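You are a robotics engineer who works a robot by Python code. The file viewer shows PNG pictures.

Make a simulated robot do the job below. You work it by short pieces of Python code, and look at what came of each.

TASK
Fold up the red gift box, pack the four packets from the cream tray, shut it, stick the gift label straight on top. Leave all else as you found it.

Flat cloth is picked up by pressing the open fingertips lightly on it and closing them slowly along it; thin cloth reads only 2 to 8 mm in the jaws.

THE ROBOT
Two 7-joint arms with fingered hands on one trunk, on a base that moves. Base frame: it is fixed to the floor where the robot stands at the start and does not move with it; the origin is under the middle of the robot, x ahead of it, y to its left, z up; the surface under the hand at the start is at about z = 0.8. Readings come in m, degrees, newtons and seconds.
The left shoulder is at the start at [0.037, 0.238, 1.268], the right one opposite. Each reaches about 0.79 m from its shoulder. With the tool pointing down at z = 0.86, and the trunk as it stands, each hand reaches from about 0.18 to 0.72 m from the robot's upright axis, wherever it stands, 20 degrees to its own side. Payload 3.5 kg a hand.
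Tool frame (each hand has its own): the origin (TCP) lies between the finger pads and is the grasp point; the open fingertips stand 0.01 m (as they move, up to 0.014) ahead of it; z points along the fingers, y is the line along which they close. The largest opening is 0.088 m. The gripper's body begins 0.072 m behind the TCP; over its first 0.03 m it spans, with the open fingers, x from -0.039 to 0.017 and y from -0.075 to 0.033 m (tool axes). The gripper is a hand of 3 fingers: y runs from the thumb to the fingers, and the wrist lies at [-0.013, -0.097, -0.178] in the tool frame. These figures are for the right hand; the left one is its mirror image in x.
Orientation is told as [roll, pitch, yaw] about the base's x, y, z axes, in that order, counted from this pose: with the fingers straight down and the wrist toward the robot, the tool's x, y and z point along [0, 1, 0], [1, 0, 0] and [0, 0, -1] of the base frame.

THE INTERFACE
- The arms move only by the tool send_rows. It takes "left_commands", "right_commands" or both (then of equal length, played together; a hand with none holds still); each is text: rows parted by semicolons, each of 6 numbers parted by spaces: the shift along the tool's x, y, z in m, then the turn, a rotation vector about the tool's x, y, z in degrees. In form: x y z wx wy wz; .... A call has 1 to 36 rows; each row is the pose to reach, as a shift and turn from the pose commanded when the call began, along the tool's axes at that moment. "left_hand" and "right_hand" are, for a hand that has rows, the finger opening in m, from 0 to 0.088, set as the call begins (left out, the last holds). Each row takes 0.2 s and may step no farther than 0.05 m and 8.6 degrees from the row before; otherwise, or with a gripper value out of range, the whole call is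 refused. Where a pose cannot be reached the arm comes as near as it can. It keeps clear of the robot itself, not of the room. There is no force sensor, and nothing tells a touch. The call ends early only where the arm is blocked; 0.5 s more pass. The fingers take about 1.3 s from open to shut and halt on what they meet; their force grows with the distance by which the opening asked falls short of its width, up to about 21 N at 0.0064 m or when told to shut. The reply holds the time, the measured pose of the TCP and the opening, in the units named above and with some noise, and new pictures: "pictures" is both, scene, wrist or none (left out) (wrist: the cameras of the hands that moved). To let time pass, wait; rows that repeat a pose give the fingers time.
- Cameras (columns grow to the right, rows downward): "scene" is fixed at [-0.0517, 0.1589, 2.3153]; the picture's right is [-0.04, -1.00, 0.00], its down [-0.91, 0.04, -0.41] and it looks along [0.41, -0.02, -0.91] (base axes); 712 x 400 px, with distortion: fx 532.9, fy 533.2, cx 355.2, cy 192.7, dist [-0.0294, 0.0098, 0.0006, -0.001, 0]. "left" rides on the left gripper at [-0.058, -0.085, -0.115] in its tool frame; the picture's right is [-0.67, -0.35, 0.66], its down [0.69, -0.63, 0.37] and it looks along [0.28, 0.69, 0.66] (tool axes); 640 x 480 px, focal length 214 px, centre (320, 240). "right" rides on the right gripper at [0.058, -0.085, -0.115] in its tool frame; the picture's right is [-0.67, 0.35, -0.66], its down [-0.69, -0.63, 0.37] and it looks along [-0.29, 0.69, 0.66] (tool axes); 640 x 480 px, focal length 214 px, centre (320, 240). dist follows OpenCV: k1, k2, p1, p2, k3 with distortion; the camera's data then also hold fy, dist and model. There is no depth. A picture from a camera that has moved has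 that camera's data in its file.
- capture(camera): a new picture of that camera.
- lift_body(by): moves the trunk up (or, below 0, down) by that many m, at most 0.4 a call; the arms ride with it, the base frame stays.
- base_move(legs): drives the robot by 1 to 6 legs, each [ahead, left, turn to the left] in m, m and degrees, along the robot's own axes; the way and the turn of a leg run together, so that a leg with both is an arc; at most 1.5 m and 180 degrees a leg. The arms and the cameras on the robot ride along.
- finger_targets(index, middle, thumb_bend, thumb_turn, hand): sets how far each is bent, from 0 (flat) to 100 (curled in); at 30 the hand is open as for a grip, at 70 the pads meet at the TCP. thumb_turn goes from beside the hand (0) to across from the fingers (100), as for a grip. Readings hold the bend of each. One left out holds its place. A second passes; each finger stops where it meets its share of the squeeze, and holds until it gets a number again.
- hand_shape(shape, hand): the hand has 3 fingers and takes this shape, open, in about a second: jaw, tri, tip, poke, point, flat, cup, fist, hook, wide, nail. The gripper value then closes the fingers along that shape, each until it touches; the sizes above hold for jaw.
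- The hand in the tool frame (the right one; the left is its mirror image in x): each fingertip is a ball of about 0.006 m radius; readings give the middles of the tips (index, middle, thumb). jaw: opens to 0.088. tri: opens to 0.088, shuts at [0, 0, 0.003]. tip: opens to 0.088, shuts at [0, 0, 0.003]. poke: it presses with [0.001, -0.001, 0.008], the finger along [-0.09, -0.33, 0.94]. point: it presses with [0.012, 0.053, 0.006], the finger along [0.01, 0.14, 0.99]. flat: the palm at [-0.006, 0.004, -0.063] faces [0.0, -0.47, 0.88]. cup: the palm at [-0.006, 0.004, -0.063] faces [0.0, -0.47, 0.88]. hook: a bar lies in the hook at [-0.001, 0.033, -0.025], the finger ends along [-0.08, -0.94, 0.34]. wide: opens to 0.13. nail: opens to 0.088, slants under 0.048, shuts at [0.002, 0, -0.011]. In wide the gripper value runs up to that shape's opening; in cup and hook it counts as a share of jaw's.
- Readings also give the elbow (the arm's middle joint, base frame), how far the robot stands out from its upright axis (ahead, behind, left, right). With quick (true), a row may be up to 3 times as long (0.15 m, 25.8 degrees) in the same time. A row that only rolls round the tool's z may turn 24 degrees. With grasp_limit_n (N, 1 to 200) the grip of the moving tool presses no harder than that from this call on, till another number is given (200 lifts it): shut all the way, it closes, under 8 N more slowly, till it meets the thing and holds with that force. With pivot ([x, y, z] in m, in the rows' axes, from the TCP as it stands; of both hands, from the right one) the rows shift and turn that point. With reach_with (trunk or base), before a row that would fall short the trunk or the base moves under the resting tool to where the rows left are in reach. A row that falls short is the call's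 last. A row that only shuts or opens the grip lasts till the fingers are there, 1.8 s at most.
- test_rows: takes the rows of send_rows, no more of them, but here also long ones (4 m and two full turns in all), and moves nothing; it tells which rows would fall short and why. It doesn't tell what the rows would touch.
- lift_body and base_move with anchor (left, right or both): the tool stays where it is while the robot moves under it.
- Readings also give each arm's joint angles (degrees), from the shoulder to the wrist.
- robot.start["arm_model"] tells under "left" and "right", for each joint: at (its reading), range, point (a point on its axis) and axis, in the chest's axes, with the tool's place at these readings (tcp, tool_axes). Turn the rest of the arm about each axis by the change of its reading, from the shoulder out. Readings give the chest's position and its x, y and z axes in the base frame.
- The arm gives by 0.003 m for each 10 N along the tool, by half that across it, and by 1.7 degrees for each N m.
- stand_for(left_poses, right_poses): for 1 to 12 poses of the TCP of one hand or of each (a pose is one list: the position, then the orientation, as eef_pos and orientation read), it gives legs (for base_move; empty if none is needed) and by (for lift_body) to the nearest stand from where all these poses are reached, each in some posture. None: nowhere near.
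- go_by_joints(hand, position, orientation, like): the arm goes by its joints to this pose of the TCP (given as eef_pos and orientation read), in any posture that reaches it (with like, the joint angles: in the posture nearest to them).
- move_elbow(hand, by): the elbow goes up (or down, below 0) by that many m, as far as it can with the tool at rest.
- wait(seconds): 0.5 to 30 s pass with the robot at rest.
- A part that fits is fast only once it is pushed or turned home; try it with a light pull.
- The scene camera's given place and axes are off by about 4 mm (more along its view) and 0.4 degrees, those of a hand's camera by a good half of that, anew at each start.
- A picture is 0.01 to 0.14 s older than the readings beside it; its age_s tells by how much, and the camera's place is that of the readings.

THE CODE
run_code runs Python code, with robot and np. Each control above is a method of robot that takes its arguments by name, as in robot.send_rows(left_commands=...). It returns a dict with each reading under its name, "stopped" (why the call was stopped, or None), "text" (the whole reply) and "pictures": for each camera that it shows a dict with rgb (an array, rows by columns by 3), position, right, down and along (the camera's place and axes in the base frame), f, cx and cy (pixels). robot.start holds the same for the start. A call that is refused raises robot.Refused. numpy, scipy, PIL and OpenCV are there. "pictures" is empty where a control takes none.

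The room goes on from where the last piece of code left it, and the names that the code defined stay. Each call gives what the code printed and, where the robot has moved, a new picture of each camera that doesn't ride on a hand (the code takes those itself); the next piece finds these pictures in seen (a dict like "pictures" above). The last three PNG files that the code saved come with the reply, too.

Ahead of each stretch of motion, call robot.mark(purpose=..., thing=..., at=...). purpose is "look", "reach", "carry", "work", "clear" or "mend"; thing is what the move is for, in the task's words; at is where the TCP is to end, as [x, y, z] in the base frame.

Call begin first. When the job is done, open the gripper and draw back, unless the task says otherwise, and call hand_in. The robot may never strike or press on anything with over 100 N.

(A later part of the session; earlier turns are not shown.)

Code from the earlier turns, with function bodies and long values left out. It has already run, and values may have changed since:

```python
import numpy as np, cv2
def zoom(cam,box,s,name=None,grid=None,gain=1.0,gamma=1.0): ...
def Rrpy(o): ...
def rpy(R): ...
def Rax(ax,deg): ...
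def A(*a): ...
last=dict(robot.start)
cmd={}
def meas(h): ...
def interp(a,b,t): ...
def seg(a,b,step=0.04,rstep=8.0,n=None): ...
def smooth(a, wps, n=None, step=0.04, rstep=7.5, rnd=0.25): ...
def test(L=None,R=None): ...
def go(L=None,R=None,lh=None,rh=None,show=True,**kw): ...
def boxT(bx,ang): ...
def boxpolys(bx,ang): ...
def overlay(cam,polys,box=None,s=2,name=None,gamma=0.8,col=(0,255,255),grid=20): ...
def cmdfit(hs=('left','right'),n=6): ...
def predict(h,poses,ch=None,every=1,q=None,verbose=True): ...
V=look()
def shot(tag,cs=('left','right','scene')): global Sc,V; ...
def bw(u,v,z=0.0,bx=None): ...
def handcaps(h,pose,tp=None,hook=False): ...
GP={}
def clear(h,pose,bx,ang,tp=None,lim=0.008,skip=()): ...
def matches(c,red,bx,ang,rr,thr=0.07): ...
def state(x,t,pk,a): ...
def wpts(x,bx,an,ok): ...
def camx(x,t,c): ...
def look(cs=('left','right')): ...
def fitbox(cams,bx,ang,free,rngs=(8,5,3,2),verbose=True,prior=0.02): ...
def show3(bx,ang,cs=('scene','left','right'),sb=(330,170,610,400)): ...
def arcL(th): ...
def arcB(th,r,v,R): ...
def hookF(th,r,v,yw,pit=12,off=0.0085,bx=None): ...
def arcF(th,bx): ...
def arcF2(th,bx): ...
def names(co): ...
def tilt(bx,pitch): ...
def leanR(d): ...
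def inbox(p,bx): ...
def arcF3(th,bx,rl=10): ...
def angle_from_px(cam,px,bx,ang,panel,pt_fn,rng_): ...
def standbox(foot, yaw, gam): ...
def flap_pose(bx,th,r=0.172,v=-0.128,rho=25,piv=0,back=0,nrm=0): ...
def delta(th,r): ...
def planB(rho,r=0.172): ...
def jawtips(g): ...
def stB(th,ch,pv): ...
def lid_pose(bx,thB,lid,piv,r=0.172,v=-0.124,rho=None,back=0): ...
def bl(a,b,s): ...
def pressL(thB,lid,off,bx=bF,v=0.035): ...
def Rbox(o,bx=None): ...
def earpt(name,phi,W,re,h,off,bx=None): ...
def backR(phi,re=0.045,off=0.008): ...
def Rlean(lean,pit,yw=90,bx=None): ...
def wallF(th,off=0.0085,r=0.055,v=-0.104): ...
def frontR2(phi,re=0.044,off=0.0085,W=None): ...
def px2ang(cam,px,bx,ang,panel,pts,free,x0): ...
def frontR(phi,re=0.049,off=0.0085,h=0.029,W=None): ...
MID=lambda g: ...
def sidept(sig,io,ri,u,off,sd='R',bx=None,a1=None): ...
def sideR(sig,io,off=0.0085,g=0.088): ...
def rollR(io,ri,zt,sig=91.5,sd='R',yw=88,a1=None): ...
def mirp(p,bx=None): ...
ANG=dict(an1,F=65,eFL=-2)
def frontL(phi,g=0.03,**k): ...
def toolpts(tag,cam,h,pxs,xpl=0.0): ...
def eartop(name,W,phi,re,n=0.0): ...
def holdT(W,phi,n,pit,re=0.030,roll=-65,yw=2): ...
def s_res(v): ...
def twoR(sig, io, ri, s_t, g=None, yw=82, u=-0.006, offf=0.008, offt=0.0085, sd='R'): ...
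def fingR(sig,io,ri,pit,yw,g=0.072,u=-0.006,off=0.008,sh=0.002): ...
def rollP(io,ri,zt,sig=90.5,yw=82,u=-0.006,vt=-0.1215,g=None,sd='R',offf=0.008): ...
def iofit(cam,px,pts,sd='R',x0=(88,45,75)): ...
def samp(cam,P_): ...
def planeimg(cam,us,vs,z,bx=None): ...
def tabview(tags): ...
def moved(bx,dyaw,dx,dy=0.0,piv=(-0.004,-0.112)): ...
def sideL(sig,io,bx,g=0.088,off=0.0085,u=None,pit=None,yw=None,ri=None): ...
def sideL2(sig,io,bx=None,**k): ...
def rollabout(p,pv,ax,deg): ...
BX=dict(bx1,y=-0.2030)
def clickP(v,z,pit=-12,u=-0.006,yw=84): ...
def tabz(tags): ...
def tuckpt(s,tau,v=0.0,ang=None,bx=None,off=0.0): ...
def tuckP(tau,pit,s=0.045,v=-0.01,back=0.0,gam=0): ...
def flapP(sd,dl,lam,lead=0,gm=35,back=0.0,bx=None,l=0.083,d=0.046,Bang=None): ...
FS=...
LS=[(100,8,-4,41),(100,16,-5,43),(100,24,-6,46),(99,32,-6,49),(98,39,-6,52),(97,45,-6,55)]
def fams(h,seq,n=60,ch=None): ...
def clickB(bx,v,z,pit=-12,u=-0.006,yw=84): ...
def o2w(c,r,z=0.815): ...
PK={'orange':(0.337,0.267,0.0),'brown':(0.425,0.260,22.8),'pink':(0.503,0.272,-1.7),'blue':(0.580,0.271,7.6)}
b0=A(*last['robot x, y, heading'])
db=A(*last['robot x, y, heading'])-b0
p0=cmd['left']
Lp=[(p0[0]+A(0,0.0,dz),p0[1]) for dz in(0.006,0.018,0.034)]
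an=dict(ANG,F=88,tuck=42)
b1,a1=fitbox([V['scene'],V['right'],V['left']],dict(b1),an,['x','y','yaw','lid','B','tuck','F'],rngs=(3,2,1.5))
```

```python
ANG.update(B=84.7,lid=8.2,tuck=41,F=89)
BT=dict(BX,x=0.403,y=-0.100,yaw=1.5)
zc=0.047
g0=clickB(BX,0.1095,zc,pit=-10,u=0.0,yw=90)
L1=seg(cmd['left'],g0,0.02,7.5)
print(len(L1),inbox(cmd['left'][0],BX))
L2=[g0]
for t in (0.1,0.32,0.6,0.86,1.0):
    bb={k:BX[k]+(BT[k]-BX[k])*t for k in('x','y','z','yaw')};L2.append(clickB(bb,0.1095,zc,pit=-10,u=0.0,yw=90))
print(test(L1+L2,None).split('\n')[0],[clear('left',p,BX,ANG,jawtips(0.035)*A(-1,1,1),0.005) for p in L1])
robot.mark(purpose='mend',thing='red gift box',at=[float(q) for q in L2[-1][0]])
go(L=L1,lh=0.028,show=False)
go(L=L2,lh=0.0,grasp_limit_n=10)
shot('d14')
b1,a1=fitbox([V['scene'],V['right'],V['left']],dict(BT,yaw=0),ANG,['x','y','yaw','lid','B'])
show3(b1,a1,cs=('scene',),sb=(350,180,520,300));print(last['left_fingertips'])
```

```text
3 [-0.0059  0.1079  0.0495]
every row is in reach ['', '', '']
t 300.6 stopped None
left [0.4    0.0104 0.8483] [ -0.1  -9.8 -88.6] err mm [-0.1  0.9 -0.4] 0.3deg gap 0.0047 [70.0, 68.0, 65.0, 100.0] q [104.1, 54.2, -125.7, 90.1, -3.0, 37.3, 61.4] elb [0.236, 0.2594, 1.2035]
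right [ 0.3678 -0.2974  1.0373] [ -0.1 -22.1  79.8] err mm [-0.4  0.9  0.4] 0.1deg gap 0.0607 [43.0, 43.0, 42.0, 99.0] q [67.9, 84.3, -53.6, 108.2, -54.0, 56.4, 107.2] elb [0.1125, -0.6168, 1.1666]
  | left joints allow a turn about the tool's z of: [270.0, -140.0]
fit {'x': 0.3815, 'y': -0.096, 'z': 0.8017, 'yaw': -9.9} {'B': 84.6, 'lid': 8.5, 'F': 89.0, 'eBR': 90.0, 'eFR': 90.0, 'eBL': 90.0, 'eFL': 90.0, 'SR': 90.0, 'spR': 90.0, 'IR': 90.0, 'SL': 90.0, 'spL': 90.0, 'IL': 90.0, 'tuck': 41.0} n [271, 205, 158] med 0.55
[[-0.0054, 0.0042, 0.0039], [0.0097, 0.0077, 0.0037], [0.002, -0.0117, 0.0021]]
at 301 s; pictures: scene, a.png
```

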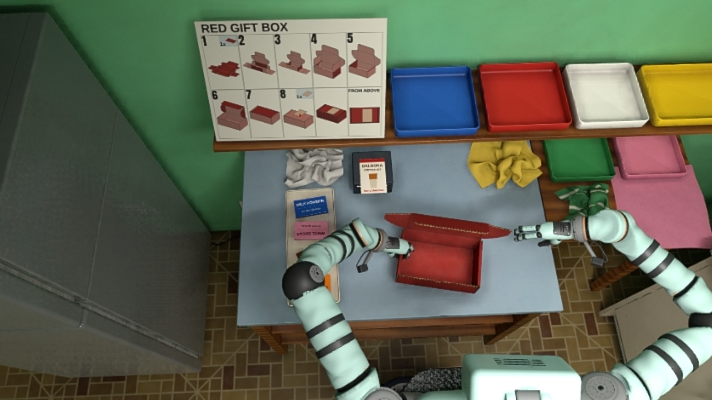

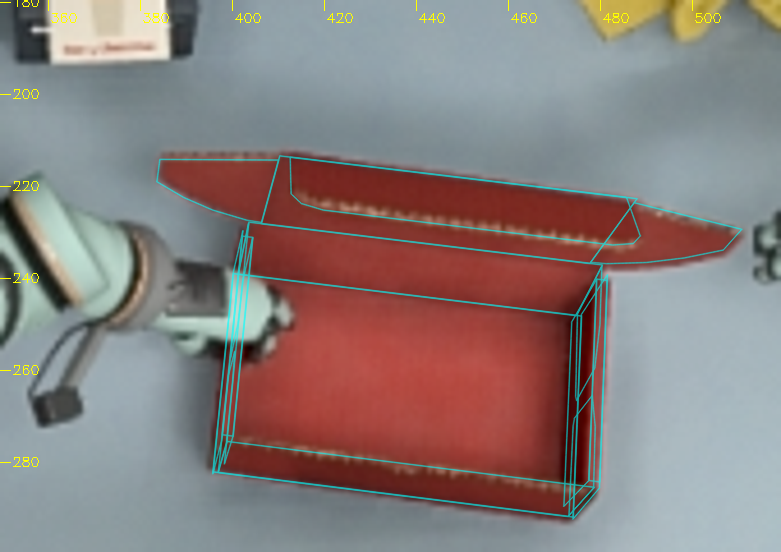

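```python
p0=cmd['left']
L2=[(p0[0]+A(0.006*t,0,0),Rax('z',12*t)@p0[1]) for t in(0.25,0.65,1.0)]
robot.mark(purpose='mend',thing='red gift box',at=[float(q) for q in L2[-1][0]])
go(L=L2,lh=0.0,grasp_limit_n=10)
shot('d15')
b1,a1=fitbox([V['scene'],V['right'],V['left']],dict(BT,yaw=0),ANG,['x','y','yaw','lid','B'])
show3(b1,a1,cs=('scene',),sb=(350,180,520,300));print(last['left_fingertips'])
```

```text
t 301.6 stopped None
left [0.4057 0.0097 0.8487] [ -0.2 -10.2 -76.4] err mm [-0.4  0.2  0. ] 0.3deg gap 0.0042 [70.0, 68.0, 65.0, 100.0] q [103.6, 57.2, -124.5, 96.0, 4.7, 23.0, 68.4] elb [0.2281, 0.2737, 1.2076]
right [ 0.368  -0.2975  1.0372] [ -0.1 -22.1  79.8] err mm [-0.2  0.8  0.3] 0.1deg gap 0.0607 [43.0, 43.0, 42.0, 99.0] q [68.0, 84.3, -53.6, 108.2, -54.0, 56.4, 107.2] elb [0.1125, -0.6168, 1.1666]
  | left joints allow a turn about the tool's z of: [270.0, -120.0]
fit {'x': 0.4099, 'y': -0.0976, 'z': 0.8017, 'yaw': 2.3} {'B': 84.6, 'lid': 7.6, 'F': 89.0, 'eBR': 90.0, 'eFR': 90.0, 'eBL': 90.0, 'eFL': 90.0, 'SR': 90.0, 'spR': 90.0, 'IR': 90.0, 'SL': 90.0, 'spL': 90.0, 'IL': 90.0, 'tuck': 41.0} n [247, 215, 175] med 0.41
[[-0.0054, 0.0042, 0.0039], [0.0088, 0.0082, 0.0026], [-0.0002, -0.0115, 0.002]]
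at 302 s; pictures: scene, a.png
```

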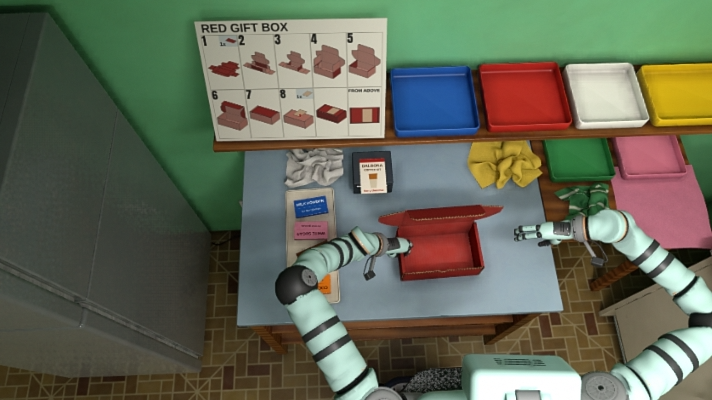

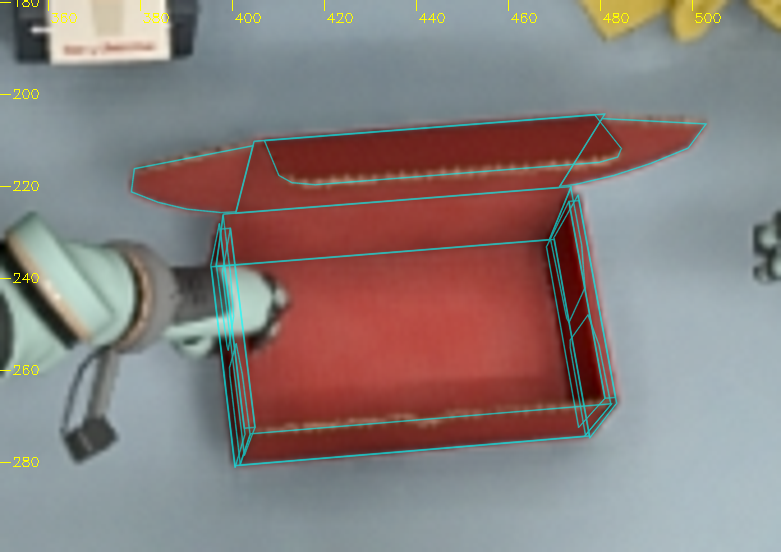

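```python
BX.update(x=float(b1['x']),y=float(b1['y']),yaw=float(b1['yaw']))
p0=cmd['left']
robot.mark(purpose='clear',thing='red gift box',at=[float(q) for q in p0[0]+A(0,0,0.012)])
go(L=[p0],lh=0.0,grasp_limit_n=2);print(last['left_fingertips'])
go(L=[p0,(p0[0]+A(0,0,0.002),p0[1]),(p0[0]+A(0,0,0.012),p0[1])],lh=0.05,grasp_limit_n=2)
shot('d16')
b1,a1=fitbox([V['scene'],V['right'],V['left']],BX,ANG,['x','y','yaw','lid','B'])
show3(b1,a1,cs=('scene',),sb=(350,180,520,300));print(last['left_fingertips'])
```

```text
t 302.3 stopped None
left [0.4058 0.0101 0.8482] [ -0.2 -10.1 -76.5] err mm [-0.3  0.6 -0.5] 0.2deg gap 0.0049 [69.0, 68.0, 66.0, 100.0] q [103.5, 57.2, -124.5, 95.9, 4.6, 23.2, 68.3] elb [0.2295, 0.274, 1.2063]
right [ 0.368  -0.2975  1.0372] [ -0.1 -22.1  79.8] err mm [-0.2  0.8  0.3] 0.1deg gap 0.0607 [43.0, 43.0, 42.0, 99.0] q [68.0, 84.3, -53.6, 108.2, -54.0, 56.4, 107.2] elb [0.1125, -0.6168, 1.1666]
  | left joints allow a turn about the tool's z of: [270.0, -120.0]
[[-0.0049, 0.0058, 0.0044], [0.0088, 0.0082, 0.0026], [0.0004, -0.0123, 0.0029]]
t 304.5 stopped None
left [0.4066 0.0102 0.8596] [ -0.2 -10.2 -76.5] err mm [ 0.5  0.7 -1.1] 0.3deg gap 0.0514 [47.0, 47.0, 46.0, 100.0] q [105.6, 57.8, -125.4, 96.9, 4.6, 23.5, 69.4] elb [0.2241, 0.2736, 1.2156]
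right [ 0.3678 -0.2976  1.0372] [ -0.1 -22.1  79.8] err mm [-0.4  0.7  0.3] 0.1deg gap 0.0607 [43.0, 43.0, 42.0, 99.0] q [68.0, 84.3, -53.6, 108.2, -54.0, 56.4, 107.2] elb [0.1125, -0.6168, 1.1666]
  | left joints allow a turn about the tool's z of: [280.0, -120.0]
fit {'x': 0.4178, 'y': -0.0973, 'z': 0.8017, 'yaw': 6.2} {'B': 84.8, 'lid': 7.8, 'F': 89.0, 'eBR': 90.0, 'eFR': 90.0, 'eBL': 90.0, 'eFL': 90.0, 'SR': 90.0, 'spR': 90.0, 'IR': 90.0, 'SL': 90.0, 'spL': 90.0, 'IL': 90.0, 'tuck': 41.0} n [244, 222, 144] med 0.35
[[-0.0058, 0.031, 0.0031], [0.0086, 0.0312, 0.0037], [0.0002, -0.032, 0.003]]
at 305 s; pictures: scene, a.png
```

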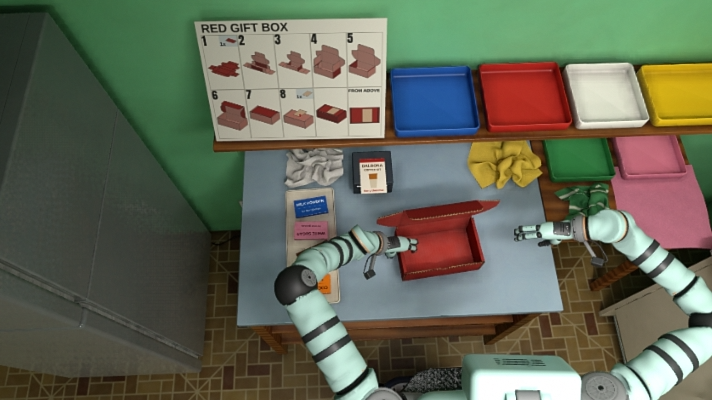

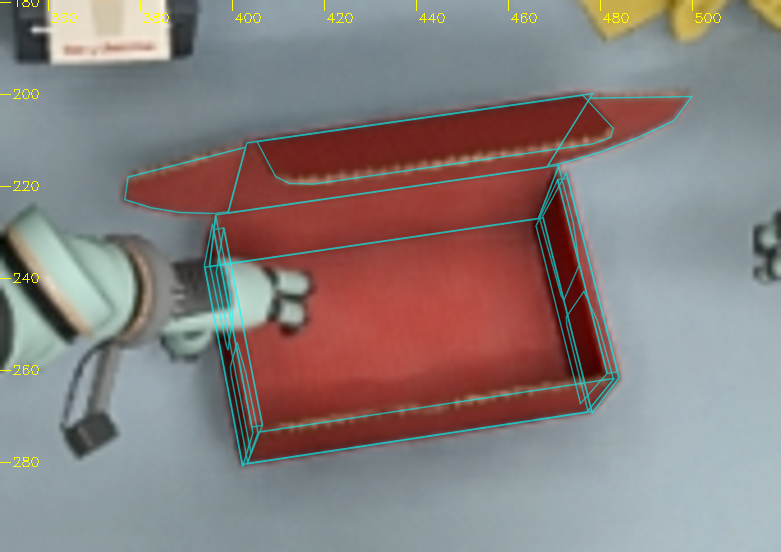

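```python
BX.update(x=float(b1['x']),y=float(b1['y']),yaw=float(b1['yaw']));ANG.update(B=84.8,lid=7.8)
for sd,h in(('L','left'),('R','right')):
    seqP=[flapP(sd,0,2,26,35,0.05)]+[flapP(sd,*f) for f in FS+LS]
    print(sd,seqP[0][0].round(3),np.round(rpy(seqP[0][1])))
    for e,m,Q,E in fams(h,seqP,20)[:3]: print('%.1f %.0f'%(e,m),Q[0].round().astype(int),Q[1].round().astype(int),Q[6].round().astype(int),Q[10].round().astype(int),Q[-1].round().astype(int),E[0].round(2),E[-1].round(2))
    print([(n,b.round(3)) for n,a,b,r in handcaps(h,seqP[1]) if n in('wrist','cam')])
def pkP(k,z,dx=0.0,pit=0): px,py,yw=PK[k];return (A(px+dx,py,z),Rrpy([0,pit,yw]))
p0=cmd['left']
wps=[(p0[0]+A(0,0.003,0.055),Rrpy([0,-8,-68])),(A(0.375,0.13,0.925),Rrpy([0,-4,-35])),(A(0.338,0.262,0.90),Rrpy([0,0,-3])),pkP('orange',0.85)]
Lp=smooth(p0,wps,step=0.042,rstep=7.6)
print(len(Lp),[clear('left',p,BX,ANG,jawtips(0.07)*A(-1,1,1),0.012) for p in Lp])
seqT=Lp+[pkP('orange',0.8145)]
o=predict('left',seqT)
print(test(seqT+[pkP('orange',0.90),(bw(0,0,0.11),Rbox([0,0,0])),(bw(0,0,0.012),Rbox([0,0,0])),(bw(0,0,0.11),Rbox([0,0,0])),pkP('brown',0.9),pkP('brown',0.8145),pkP('pink',0.8145),pkP('blue',0.8145),pkP('blue',0.9)],None))
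```

```text
L [0.448 0.095 0.992] [  56.    2. -148.]
0.1 12 [ 77  69 -71  75 -50  89  -7] [ 78  61 -73  68 -51  88  -7] [ 83  79 -87 112 -42  14  53] [ 118   61 -124  125   15  -46   67] [  91   54 -123  128  -14  -87   72] [0.18 0.34 1.14] [0.23 0.28 1.15]
0.1 12 [ 82  70 -80  75 -44  87 -10] [ 82  61 -81  68 -44  86 -10] [ 88  79 -93 112 -29  12  42] [ 113   63 -118  125   19  -46   60] [  87   56 -118  129  -16  -83   67] [0.18 0.34 1.16] [0.22 0.29 1.13]
0.1 12 [ 83  70 -81  75 -44  87 -10] [ 82  62 -81  68 -44  86 -10] [ 88  79 -93 112 -28  12  42] [ 113   63 -117  125   19  -46   60] [  86   57 -117  129  -16  -83   67] [0.18 0.34 1.16] [0.22 0.29 1.13]
[('wrist', array([0.481, 0.24 , 1.083])), ('cam', array([0.484, 0.25 , 0.988]))]
R [ 0.488 -0.278  0.992] [-56.   2. 160.]
0.1 20 [ 91  50 -89  47 -51 112 -30] [ 90  40 -90  34 -52 114 -32] [ 86  68 -88  97 -29  31  29] [ 114   59 -118  116    7  -28   57] [  84   59 -111  122  -33  -60   64] [ 0.25 -0.48  1.15] [ 0.22 -0.53  1.13]
0.1 20 [ 91  50 -90  47 -51 112 -30] [ 90  40 -90  34 -52 114 -32] [ 87  68 -88  97 -29  31  28] [ 113   59 -118  116    8  -28   57] [  84   59 -111  122  -33  -60   64] [ 0.25 -0.48  1.15] [ 0.22 -0.53  1.13]
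0.1 20 [ 101   48 -116   46  -30  111  -39] [  97   38 -116   34  -29  114  -39] [ 105   66 -114   97    9   30   -2] [ 97  63 -97 117  30 -32  27] [ 60  61 -82 122 -32 -42  39] [ 0.25 -0.46  1.19] [ 0.17 -0.57  1.05]
[('wrist', array([ 0.552, -0.413,  1.083])), ('cam', array([ 0.556, -0.422,  0.988]))]
12 ['', '', '', '', '', '', '', '', '', '', '', '']
left max err 0.2mm 0.1deg elbow z min 1.214 end [0.094 0.39  1.214] wrist z 0.992 1.091 q [  98.   91. -132.  119.   23.  -33.  111.]
every row is in reach
left fingertips at the last pose, as now bent (base frame): [[0.611, 0.27, 0.897], [0.61, 0.284, 0.896], [0.548, 0.267, 0.897]]
at 305 s; pictures: scene
```

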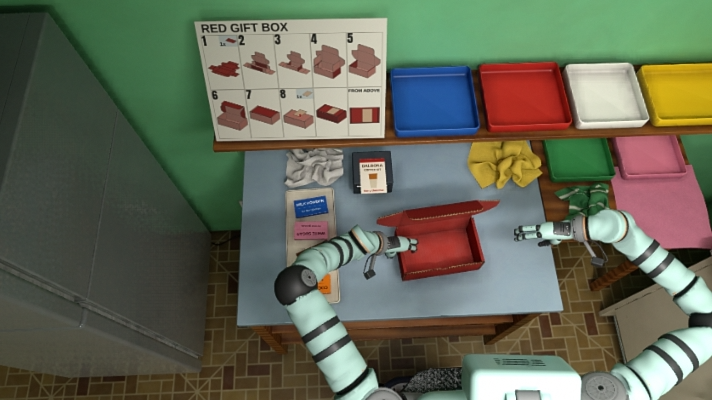

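```python
robot.mark(purpose='reach',thing='orange packet',at=[0.337,0.267,0.8145])
go(L=Lp,lh=0.072,grasp_limit_n=200)
shot('e0')
PKD=dict(l=0.100,w=0.055,zt=0.815,t=0.010)
def pkpoly(k,z=None):
    px,py,yw=PK[k];Rz=Rax('z',yw)
    return np.array([A(px,py,PKD['zt'] if z is None else z)+Rz@A(sx*PKD['w']/2,sy*PKD['l']/2,0) for sx,sy in((-1,-1),(1,-1),(1,1),(-1,1))])
overlay(V['left'],{k:pkpoly(k) for k in PK},(200,60,560,420),3.4,'l.png',gamma=0.8)
print(last['left_fingertips'])
```

```text
t 307.9 stopped None
left [0.3377 0.2678 0.8485] [-0.2  0.   0. ] err mm [ 0.7  0.8 -1.5] 0.2deg gap 0.0739 [37.0, 37.0, 36.0, 99.0] q [96.7, 97.6, -123.5, 122.6, 39.5, -35.1, 93.5] elb [0.0616, 0.4023, 1.2196]
right [ 0.3684 -0.2965  1.0365] [ -0.1 -22.   79.8] err mm [ 0.2  1.8 -0.4] 0.1deg gap 0.0607 [43.0, 43.0, 42.0, 99.0] q [67.9, 84.0, -53.8, 107.9, -54.1, 56.4, 107.0] elb [0.1138, -0.6181, 1.1678]
  | left joints allow a turn about the tool's z of: [20.0, -70.0]
[[-0.0048, 0.042, 0.0028], [0.0088, 0.0422, 0.0036], [0.0004, -0.0412, 0.0028]]
at 308 s; pictures: scene, l.png
```

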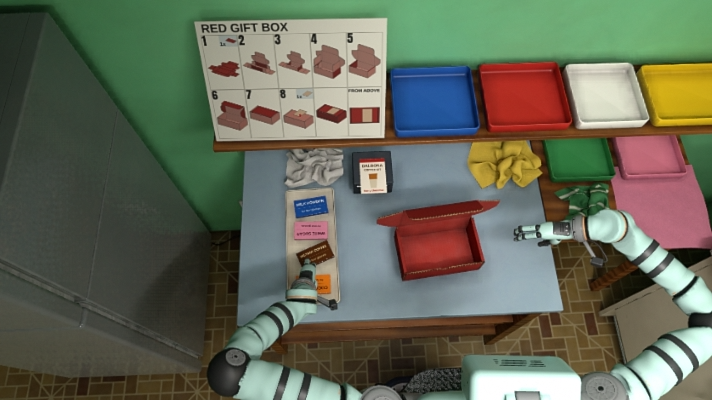

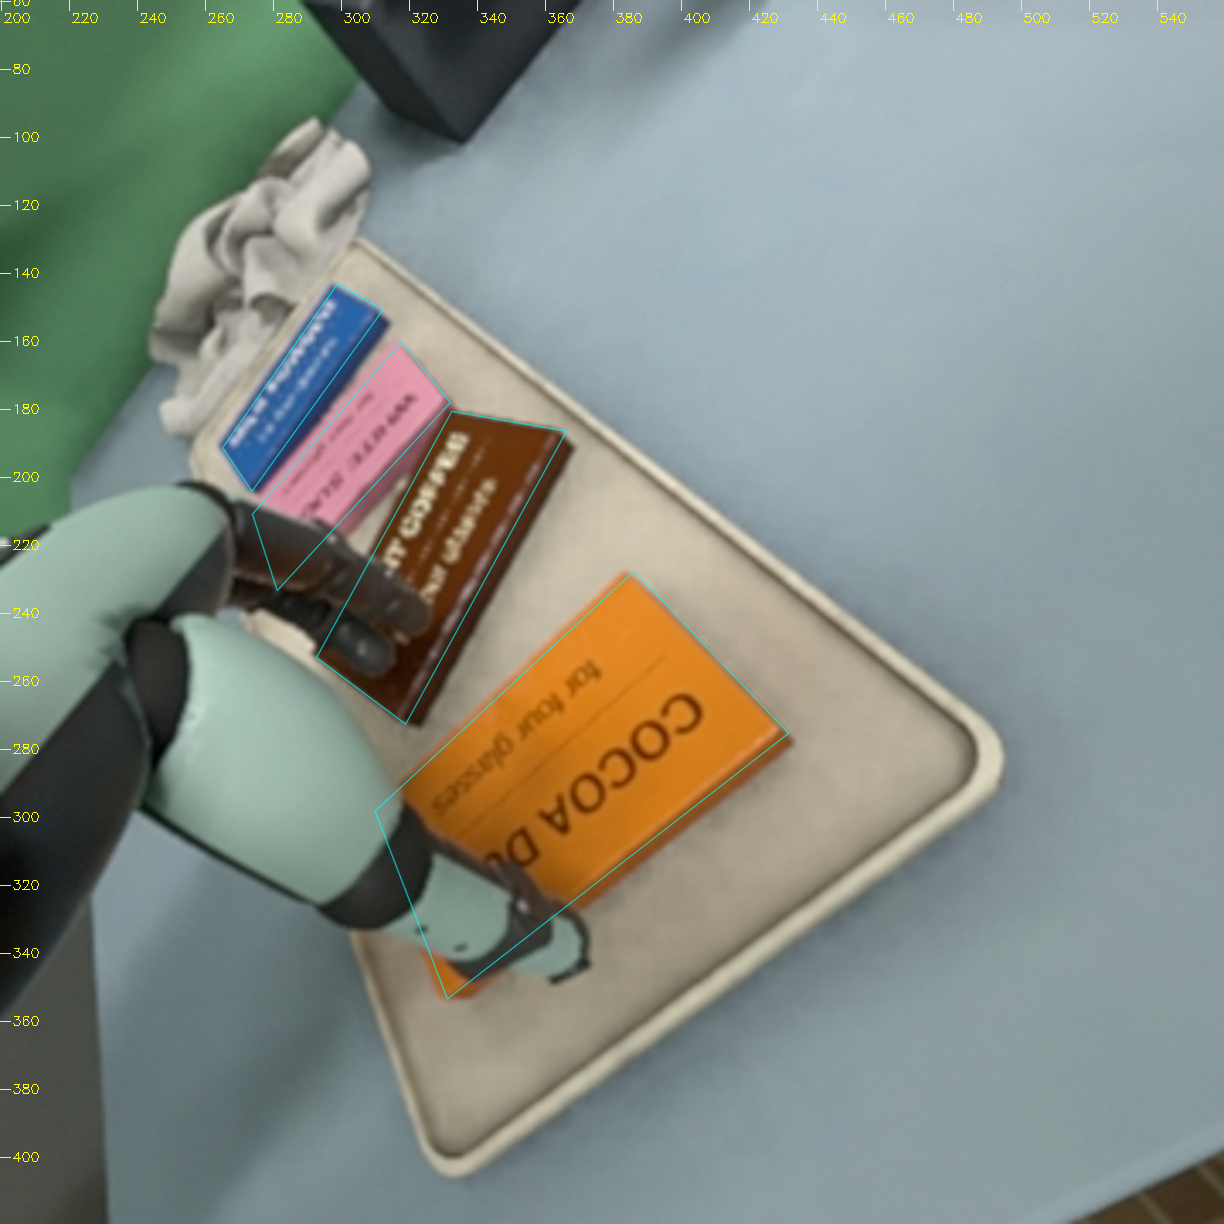

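```python
cl=V['left']
def boxlines(k,zt,zb):
    a=pkpoly(k,zt);b=pkpoly(k,zb);return {k+'t':a,k+'f':np.array([a[0],a[3],b[3],b[0]])}
d_={}
for k in PK: d_.update(boxlines(k,0.8155,0.8055))
overlay(cl,d_,(330,170,450,300),9,'l.png',gamma=0.8)
zoom(cl,(330,170,450,300),9,'t.png',grid=10,gamma=0.8);
```

```text
at 308 s; pictures: l.png, t.png
```

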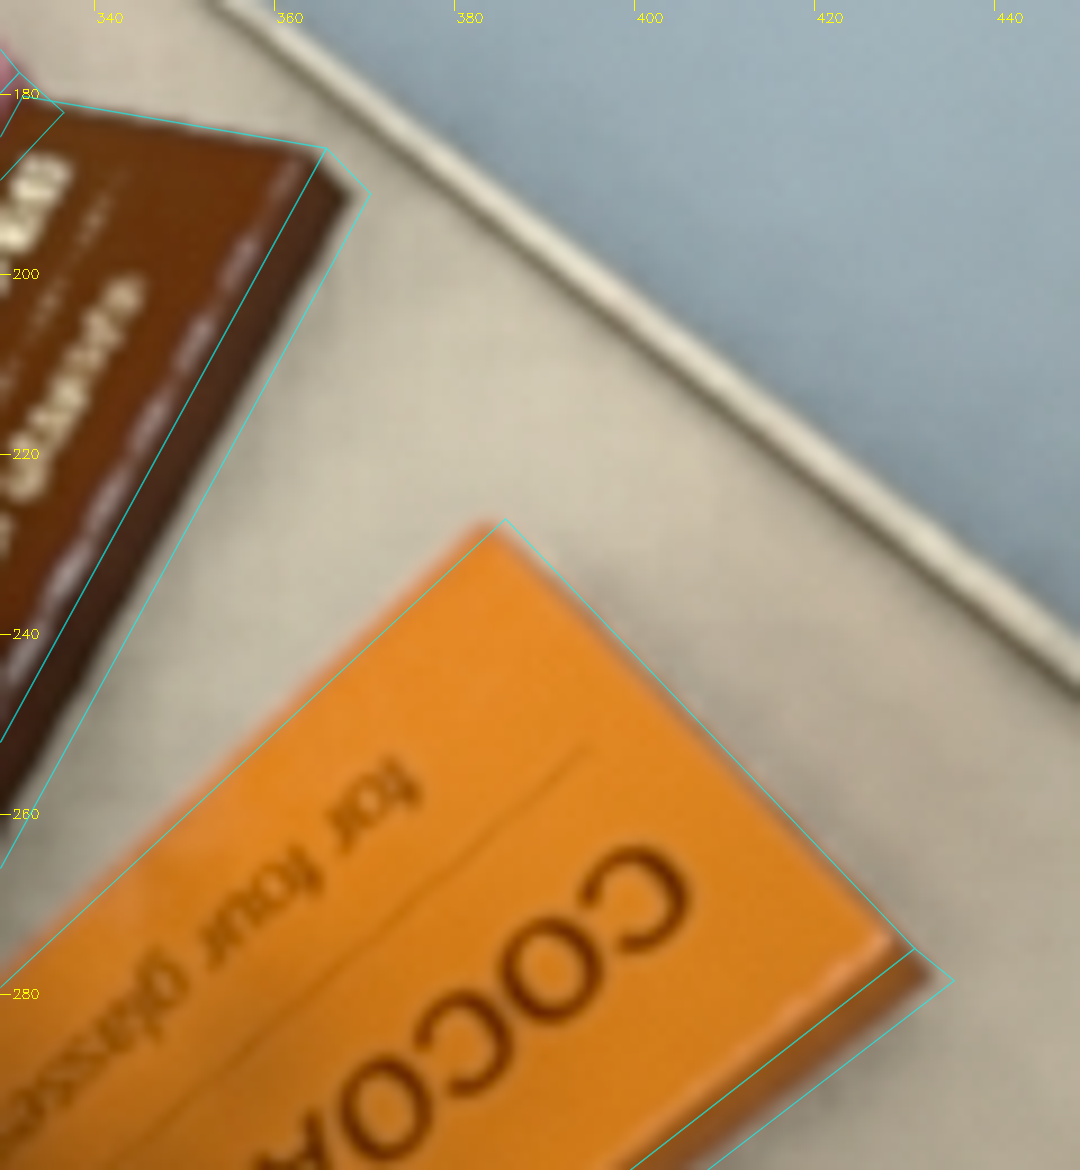

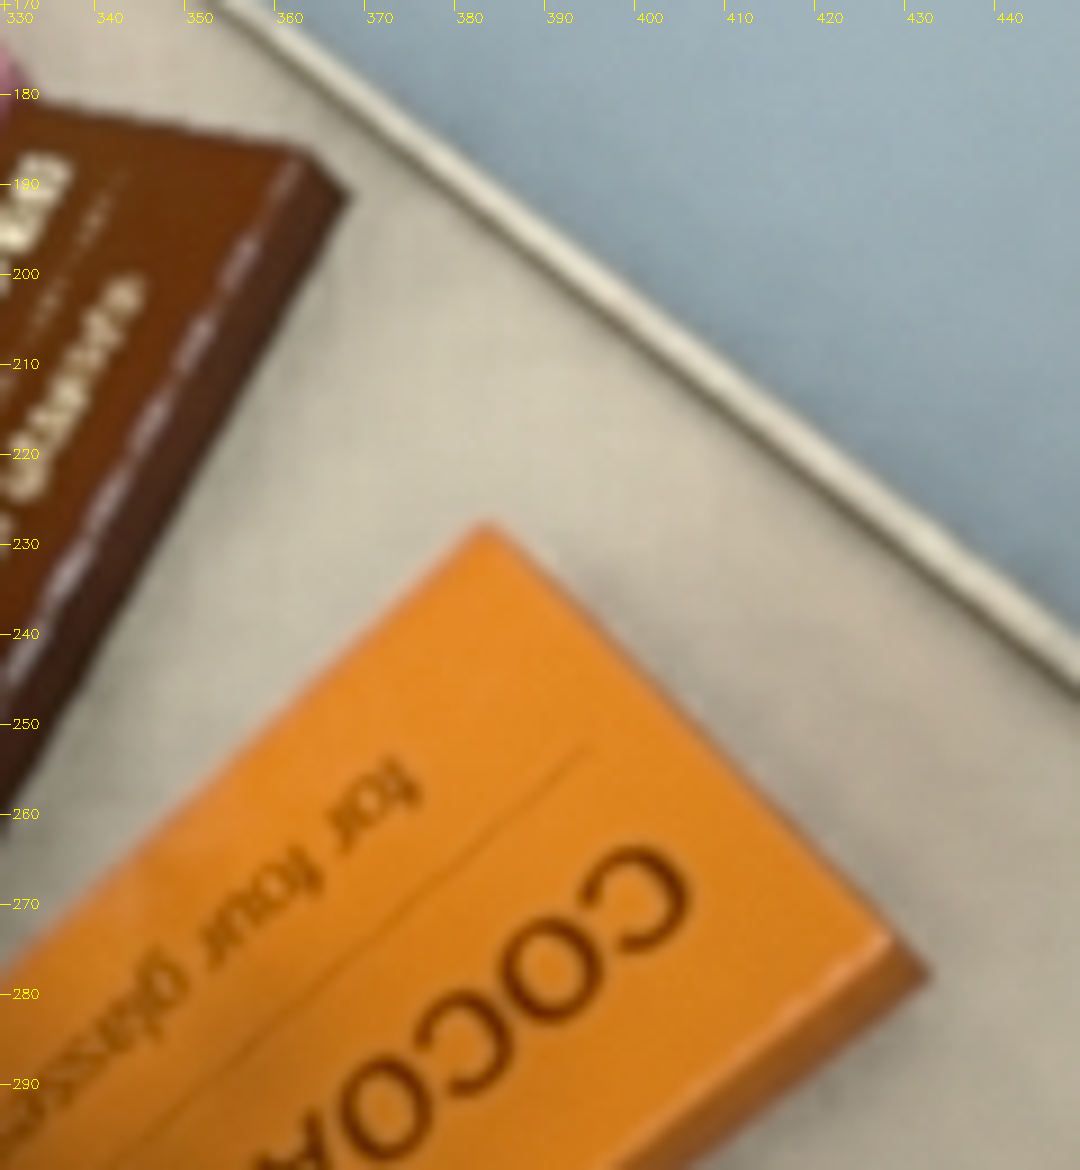

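```python
PK={'orange':(0.338,0.2675,0.0),'brown':(0.4262,0.2605,22.8),'pink':(0.504,0.272,-1.7),'blue':(0.581,0.271,7.6)}
PKD.update(zt=0.8155,t=0.0105)
def pkclear(pose,bx,ang):
    # packet held at the TCP: least distance to the box's panels and its lowest point
    gx,gy=np.meshgrid(np.linspace(-.05,.05,11),np.linspace(-.0275,.0275,7));Q=np.c_[gx.ravel(),gy.ravel(),np.full(gx.size,0.0105)]@pose[1].T+pose[0]
    T_=boxT(bx,ang);o=[]
    for n in GP:
        if n=='base':continue
        W=GP[n]@T_[n][0].T+T_[n][1];o.append((np.linalg.norm(Q[:,None]-W[None],axis=2).min(),n))
    d,n=min(o);return '%s:%d'%(n,d*1000)
def carry(k,zend,u=0.002,yaw=0):
    g=pkP(k,0.8145)
    wps=[pkP(k,0.835)]
    if k=='orange': wps+=[(A(0.345,0.235,0.905),interp(g,(g[0],Rbox([0,0,yaw])),0.2)[1])]
    else: wps+=[(A(PK[k][0]-0.02,0.26,0.88),interp(g,(g[0],Rbox([0,0,yaw])),0.1)[1]),(A(0.385,0.17,0.925),interp(g,(g[0],Rbox([0,0,yaw])),0.6)[1])]
    wps+=[(bw(-0.02,0.10,0.125),Rbox([0,0,yaw])),(bw(-0.008,0.0,0.122),Rbox([0,0,yaw])),(bw(u,0.0,0.085),Rbox([0,0,yaw])),(bw(u,0,zend),Rbox([0,0,yaw]))]
    return g,smooth(g,wps,step=0.042,rstep=7.5)
g,Lc=carry('orange',0.06)
print(len(Lc));
for p in Lc: print(inbox(p[0],BX).round(3),pkclear(p,BX,ANG),clear('left',p,BX,ANG,jawtips(0.055)*A(-1,1,1),0.02))
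Ld=[pkP('orange',0.832),pkP('orange',0.819),g]
print(test(Ld+Lc,None).split('\n')[0])
go(L=Ld)
```

```text
13
[-0.04   0.368  0.036] dL:202 
[-0.038  0.352  0.073] dL:171 
[-0.035  0.32   0.095] dL:137 
[-0.033  0.282  0.106] dL:107 
[-0.03   0.242  0.112] spL:80 
[-0.027  0.203  0.116] spL:46 
[-0.024  0.163  0.119] spL:30 
[-0.021  0.123  0.122] spL:33 
[-0.018  0.084  0.123] SL:34 
[-0.013  0.044  0.123] spL:37 
[-0.007  0.006  0.115] F:42 
[0.002 0.    0.078] F:41 index1/lid:18 index2/lid:19 middle1/lid:20
[0.002 0.    0.06 ] B:41 index1/lid:18 index2/lid:20
every row is in reach
t 308.9 stopped None
left [0.3392 0.2663 0.8137] [-0.1 -0.1  0. ] err mm [ 1.2 -1.2 -0.8] 0.1deg gap 0.0739 [37.0, 37.0, 36.0, 99.0] q [88.0, 93.0, -119.8, 119.5, 29.0, -34.6, 103.2] elb [0.0797, 0.3975, 1.1997]
right [ 0.3684 -0.2966  1.0376] [ -0.1 -22.   79.8] err mm [0.2 1.7 0.7] 0.1deg gap 0.0607 [43.0, 43.0, 42.0, 99.0] q [67.9, 84.0, -53.7, 107.9, -54.1, 56.4, 107.0] elb [0.1124, -0.6175, 1.1621]
  | left joints allow a turn about the tool's z of: [310.0, -70.0]
at 309 s; pictures: scene
```

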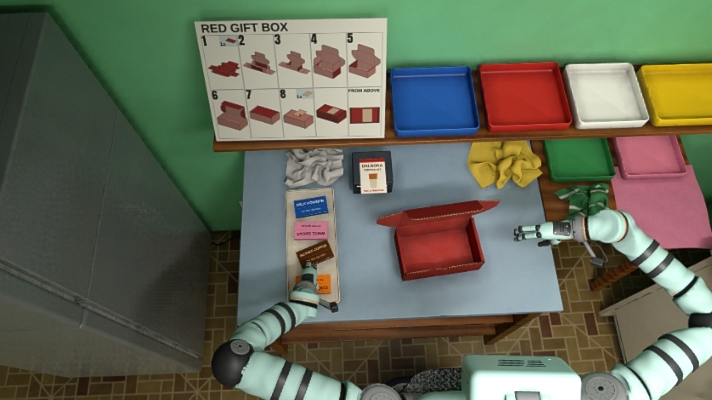

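```python
go(L=[g],lh=0.0,grasp_limit_n=10);print(last['left_fingertips'])
shot('e1')
if 0.048<last['left_finger_gap']<0.060:
    robot.mark(purpose='carry',thing='orange packet',at=[float(q) for q in bw(0.002,0,0.012)])
    go(L=Lc)
    shot('e2')
    p_=meas('left');held=np.array([[sx*.05,sy*.0275,-0.0018] for sx,sy in((-1,-1),(1,-1),(1,1),(-1,1))])@p_[1].T+p_[0]
    pl=boxpolys(BX,ANG);pl['pk']=held
    overlay(V['left'],pl,(160,80,560,420),3,'l.png',gamma=0.7)
    overlay(V['right'],pl,(140,170,340,350),5,'r.png',gamma=0.7)
```

```text
t 310.4 stopped None
left [0.3394 0.2663 0.8136] [-0.2 -0.1  0. ] err mm [ 1.4 -1.2 -0.9] 0.2deg gap 0.0556 [48.0, 49.0, 41.0, 99.0] q [88.1, 93.0, -119.9, 119.4, 29.1, -34.5, 103.1] elb [0.0797, 0.3975, 1.1997]
right [ 0.3687 -0.2966  1.0374] [ -0.1 -22.   79.8] err mm [0.5 1.7 0.5] 0.1deg gap 0.0607 [43.0, 43.0, 42.0, 99.0] q [67.9, 84.0, -53.8, 107.9, -54.1, 56.4, 107.0] elb [0.1142, -0.6162, 1.164]
  | left joints allow a turn about the tool's z of: [310.0, -70.0]
[[-0.0051, 0.0304, 0.0043], [0.0083, 0.0288, 0.0029], [-0.0001, -0.0365, 0.0035]]
t 314.1 stopped None
left [ 0.419  -0.0978  0.8595] [-0.2  0.   6.4] err mm [-0.8 -0.7 -2.2] 0.3deg gap 0.0489 [50.0, 50.0, 45.0, 100.0] q [106.0, 31.7, -107.2, 100.4, 76.1, -77.1, 135.1] elb [0.2693, 0.1439, 1.195]
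right [ 0.3683 -0.2981  1.0381] [  0.  -22.1  79.7] err mm [0.1 0.2 1.2] 0.1deg gap 0.0607 [43.0, 43.0, 42.0, 99.0] q [67.9, 84.2, -53.7, 108.2, -54.0, 56.3, 107.2] elb [0.1113, -0.6182, 1.1659]
  | left joints allow a turn about the tool's z of: [60.0, -70.0]
at 314 s; pictures: scene, l.png, r.png
```

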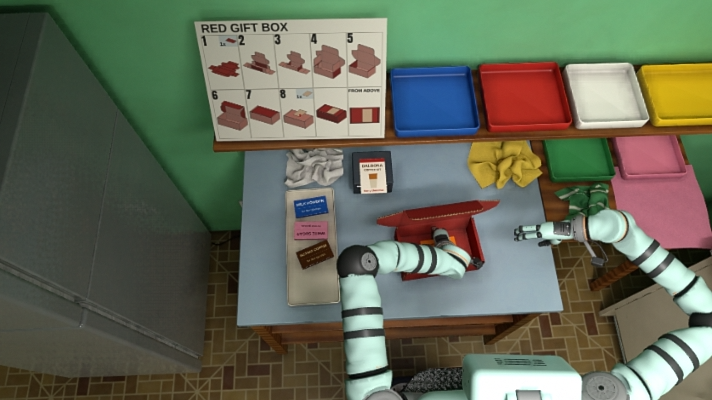

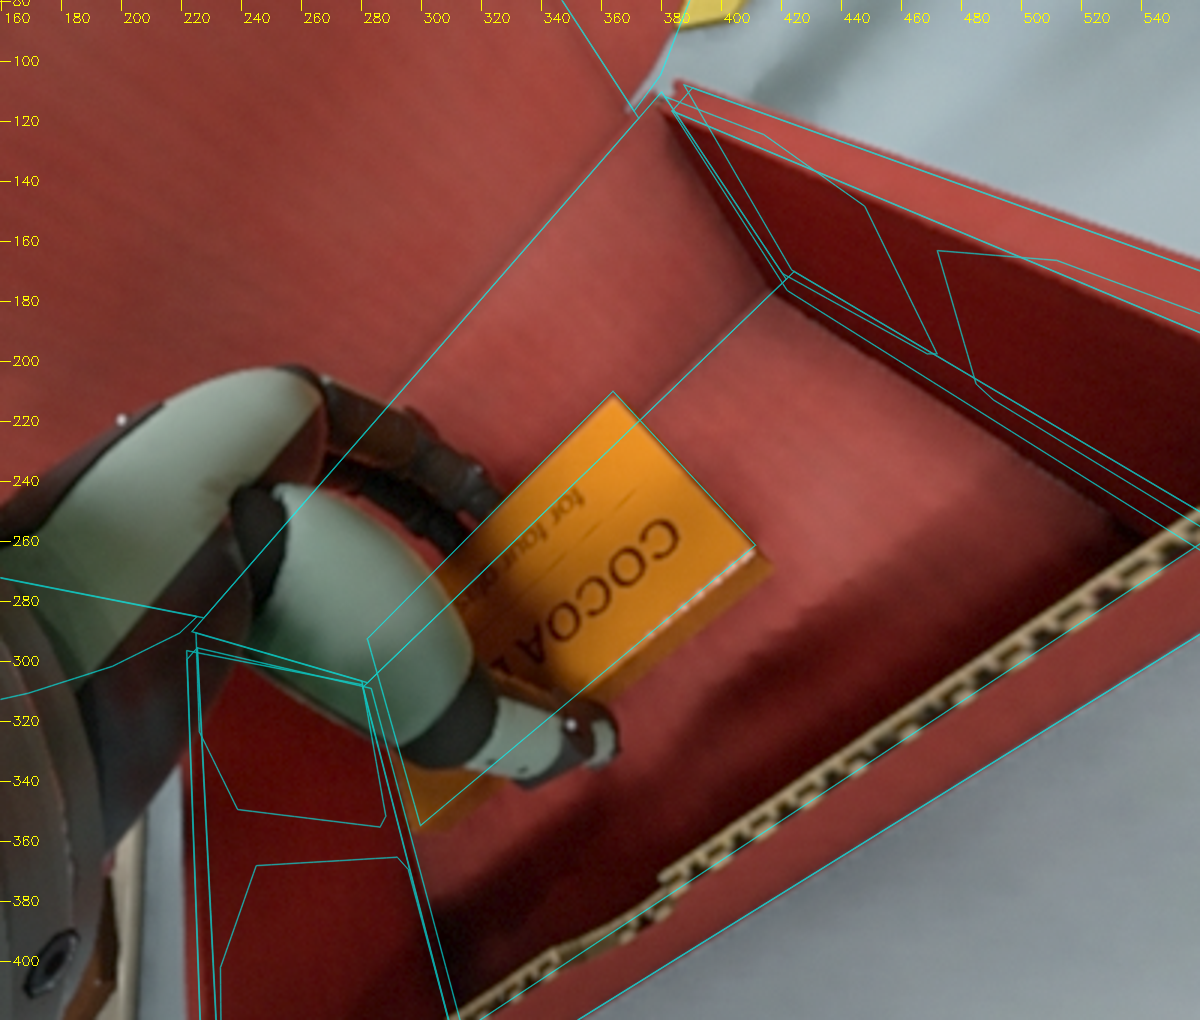

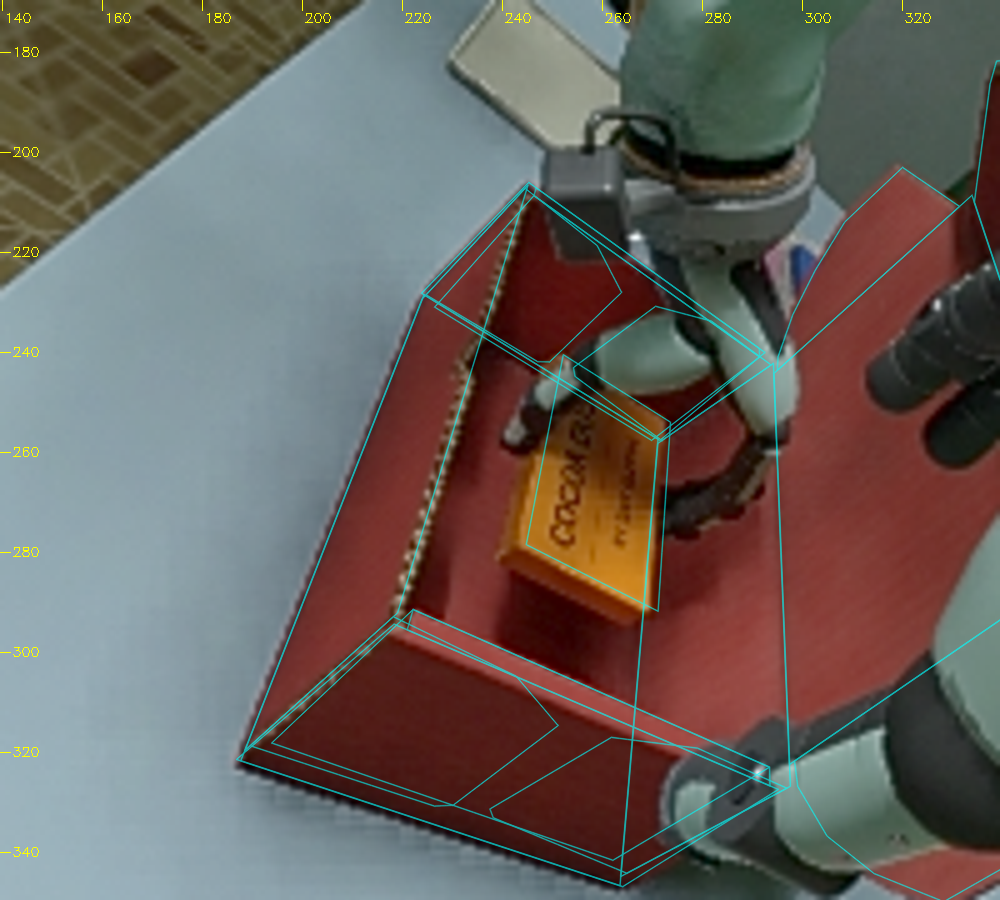

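```python
def placeP(n,u=0.002): return (bw(u,0,0.0122+n*0.0106),Rbox([0,0,0]))
def backto(k,n):
    g=pkP(k,0.8145);p0=placeP(n);Rm=lambda t:interp(p0,g,t)[1]
    wps=[(bw(0.002,0,0.07),p0[1]),(bw(-0.012,0.02,0.118),p0[1]),(bw(-0.025,0.12,0.118),Rm(0.3)),(A(min(PK[k][0],0.41),0.19,0.905),Rm(0.7)),pkP(k,0.885),pkP(k,0.85)]
    return smooth(p0,wps,step=0.044,rstep=7.5)+[pkP(k,0.832),pkP(k,0.819),g]
pp=placeP(0)
Ld=[(bw(0.002,0,0.036),pp[1]),(bw(0.002,0,0.018),pp[1]),pp]
Lb=backto('brown',0)
print(len(Lb),[clear('left',p,BX,ANG,jawtips(0.07)*A(-1,1,1),0.012) for p in [pp]+Lb])
print(test(Ld+Lb,None).split('\n')[0])
go(L=Ld)
robot.mark(purpose='clear',thing='orange packet',at=[float(q) for q in pp[0]])
go(L=[pp],lh=0.069,show=False)
robot.mark(purpose='reach',thing='brown packet',at=[float(q) for q in Lb[-1][0]])
go(L=Lb)
shot('e3')
b1,a1=fitbox([V['scene'],V['right']],BX,ANG,['x','y','yaw'])
pl=boxpolys(BX,ANG);pl.update({k:pkpoly(k) for k in('brown','pink','blue')})
overlay(V['left'],pl,(200,100,520,400),3.5,'l.png',gamma=0.7)
overlay(V['scene'],pl,(280,160,520,320),5,'a.png')
```

```text
15 ['thumb3/base:1 index3/base:2 middle3/base:2 index3/TABLE:4 middle3/TABLE:4 thumb3/TABLE:4 index2/B:12', '', '', '', '', '', '', '', '', '', '', '', '', '', 'index3/TABLE:9 middle3/TABLE:9 thumb3/TABLE:9', 'thumb3/TABLE:4 index3/TABLE:5 middle3/TABLE:5']
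every row is in reach
t 315.2 stopped None
left [ 0.4206 -0.0972  0.8128] [-0.2  0.   6.4] err mm [ 0.8 -0.1 -1.1] 0.3deg gap 0.051 [50.0, 50.0, 44.0, 99.0] q [100.7, 28.2, -109.5, 96.0, 69.9, -74.7, 136.7] elb [0.2778, 0.1359, 1.1635]
right [ 0.3681 -0.2982  1.0382] [  0.  -22.1  79.7] err mm [-0.1  0.1  1.3] 0.1deg gap 0.0607 [43.0, 43.0, 42.0, 99.0] q [67.8, 84.1, -53.7, 108.1, -54.1, 56.3, 107.1] elb [0.1121, -0.6195, 1.1642]
  | left joints allow a turn about the tool's z of: [160.0, -70.0]
t 320.9 stopped None
left [0.4258 0.2612 0.815 ] [-0.2 -0.2 22.5] err mm [-0.4  0.7  0.5] 0.4deg gap 0.0711 [38.0, 38.0, 38.0, 98.0] q [90.3, 77.1, -115.2, 104.6, 51.5, -51.2, 117.6] elb [0.1587, 0.3594, 1.1851]
right [ 0.3678 -0.2971  1.0371] [  0.  -22.1  79.7] err mm [-0.4  1.2  0.2] 0.1deg gap 0.0607 [43.0, 43.0, 42.0, 99.0] q [67.8, 84.0, -53.8, 107.9, -54.0, 56.3, 107.0] elb [0.1115, -0.6175, 1.1647]
  | left joints allow a turn about the tool's z of: [360.0, -90.0]
fit {'x': 0.4176, 'y': -0.0985, 'z': 0.8017, 'yaw': 6.1} {'B': 84.8, 'lid': 7.8, 'F': 89.0, 'eBR': 90.0, 'eFR': 90.0, 'eBL': 90.0, 'eFL': 90.0, 'SR': 90.0, 'spR': 90.0, 'IR': 90.0, 'SL': 90.0, 'spL': 90.0, 'IL': 90.0, 'tuck': 41.0} n [259, 245] med 0.22
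at 321 s; pictures: scene, l.png, a.png
```

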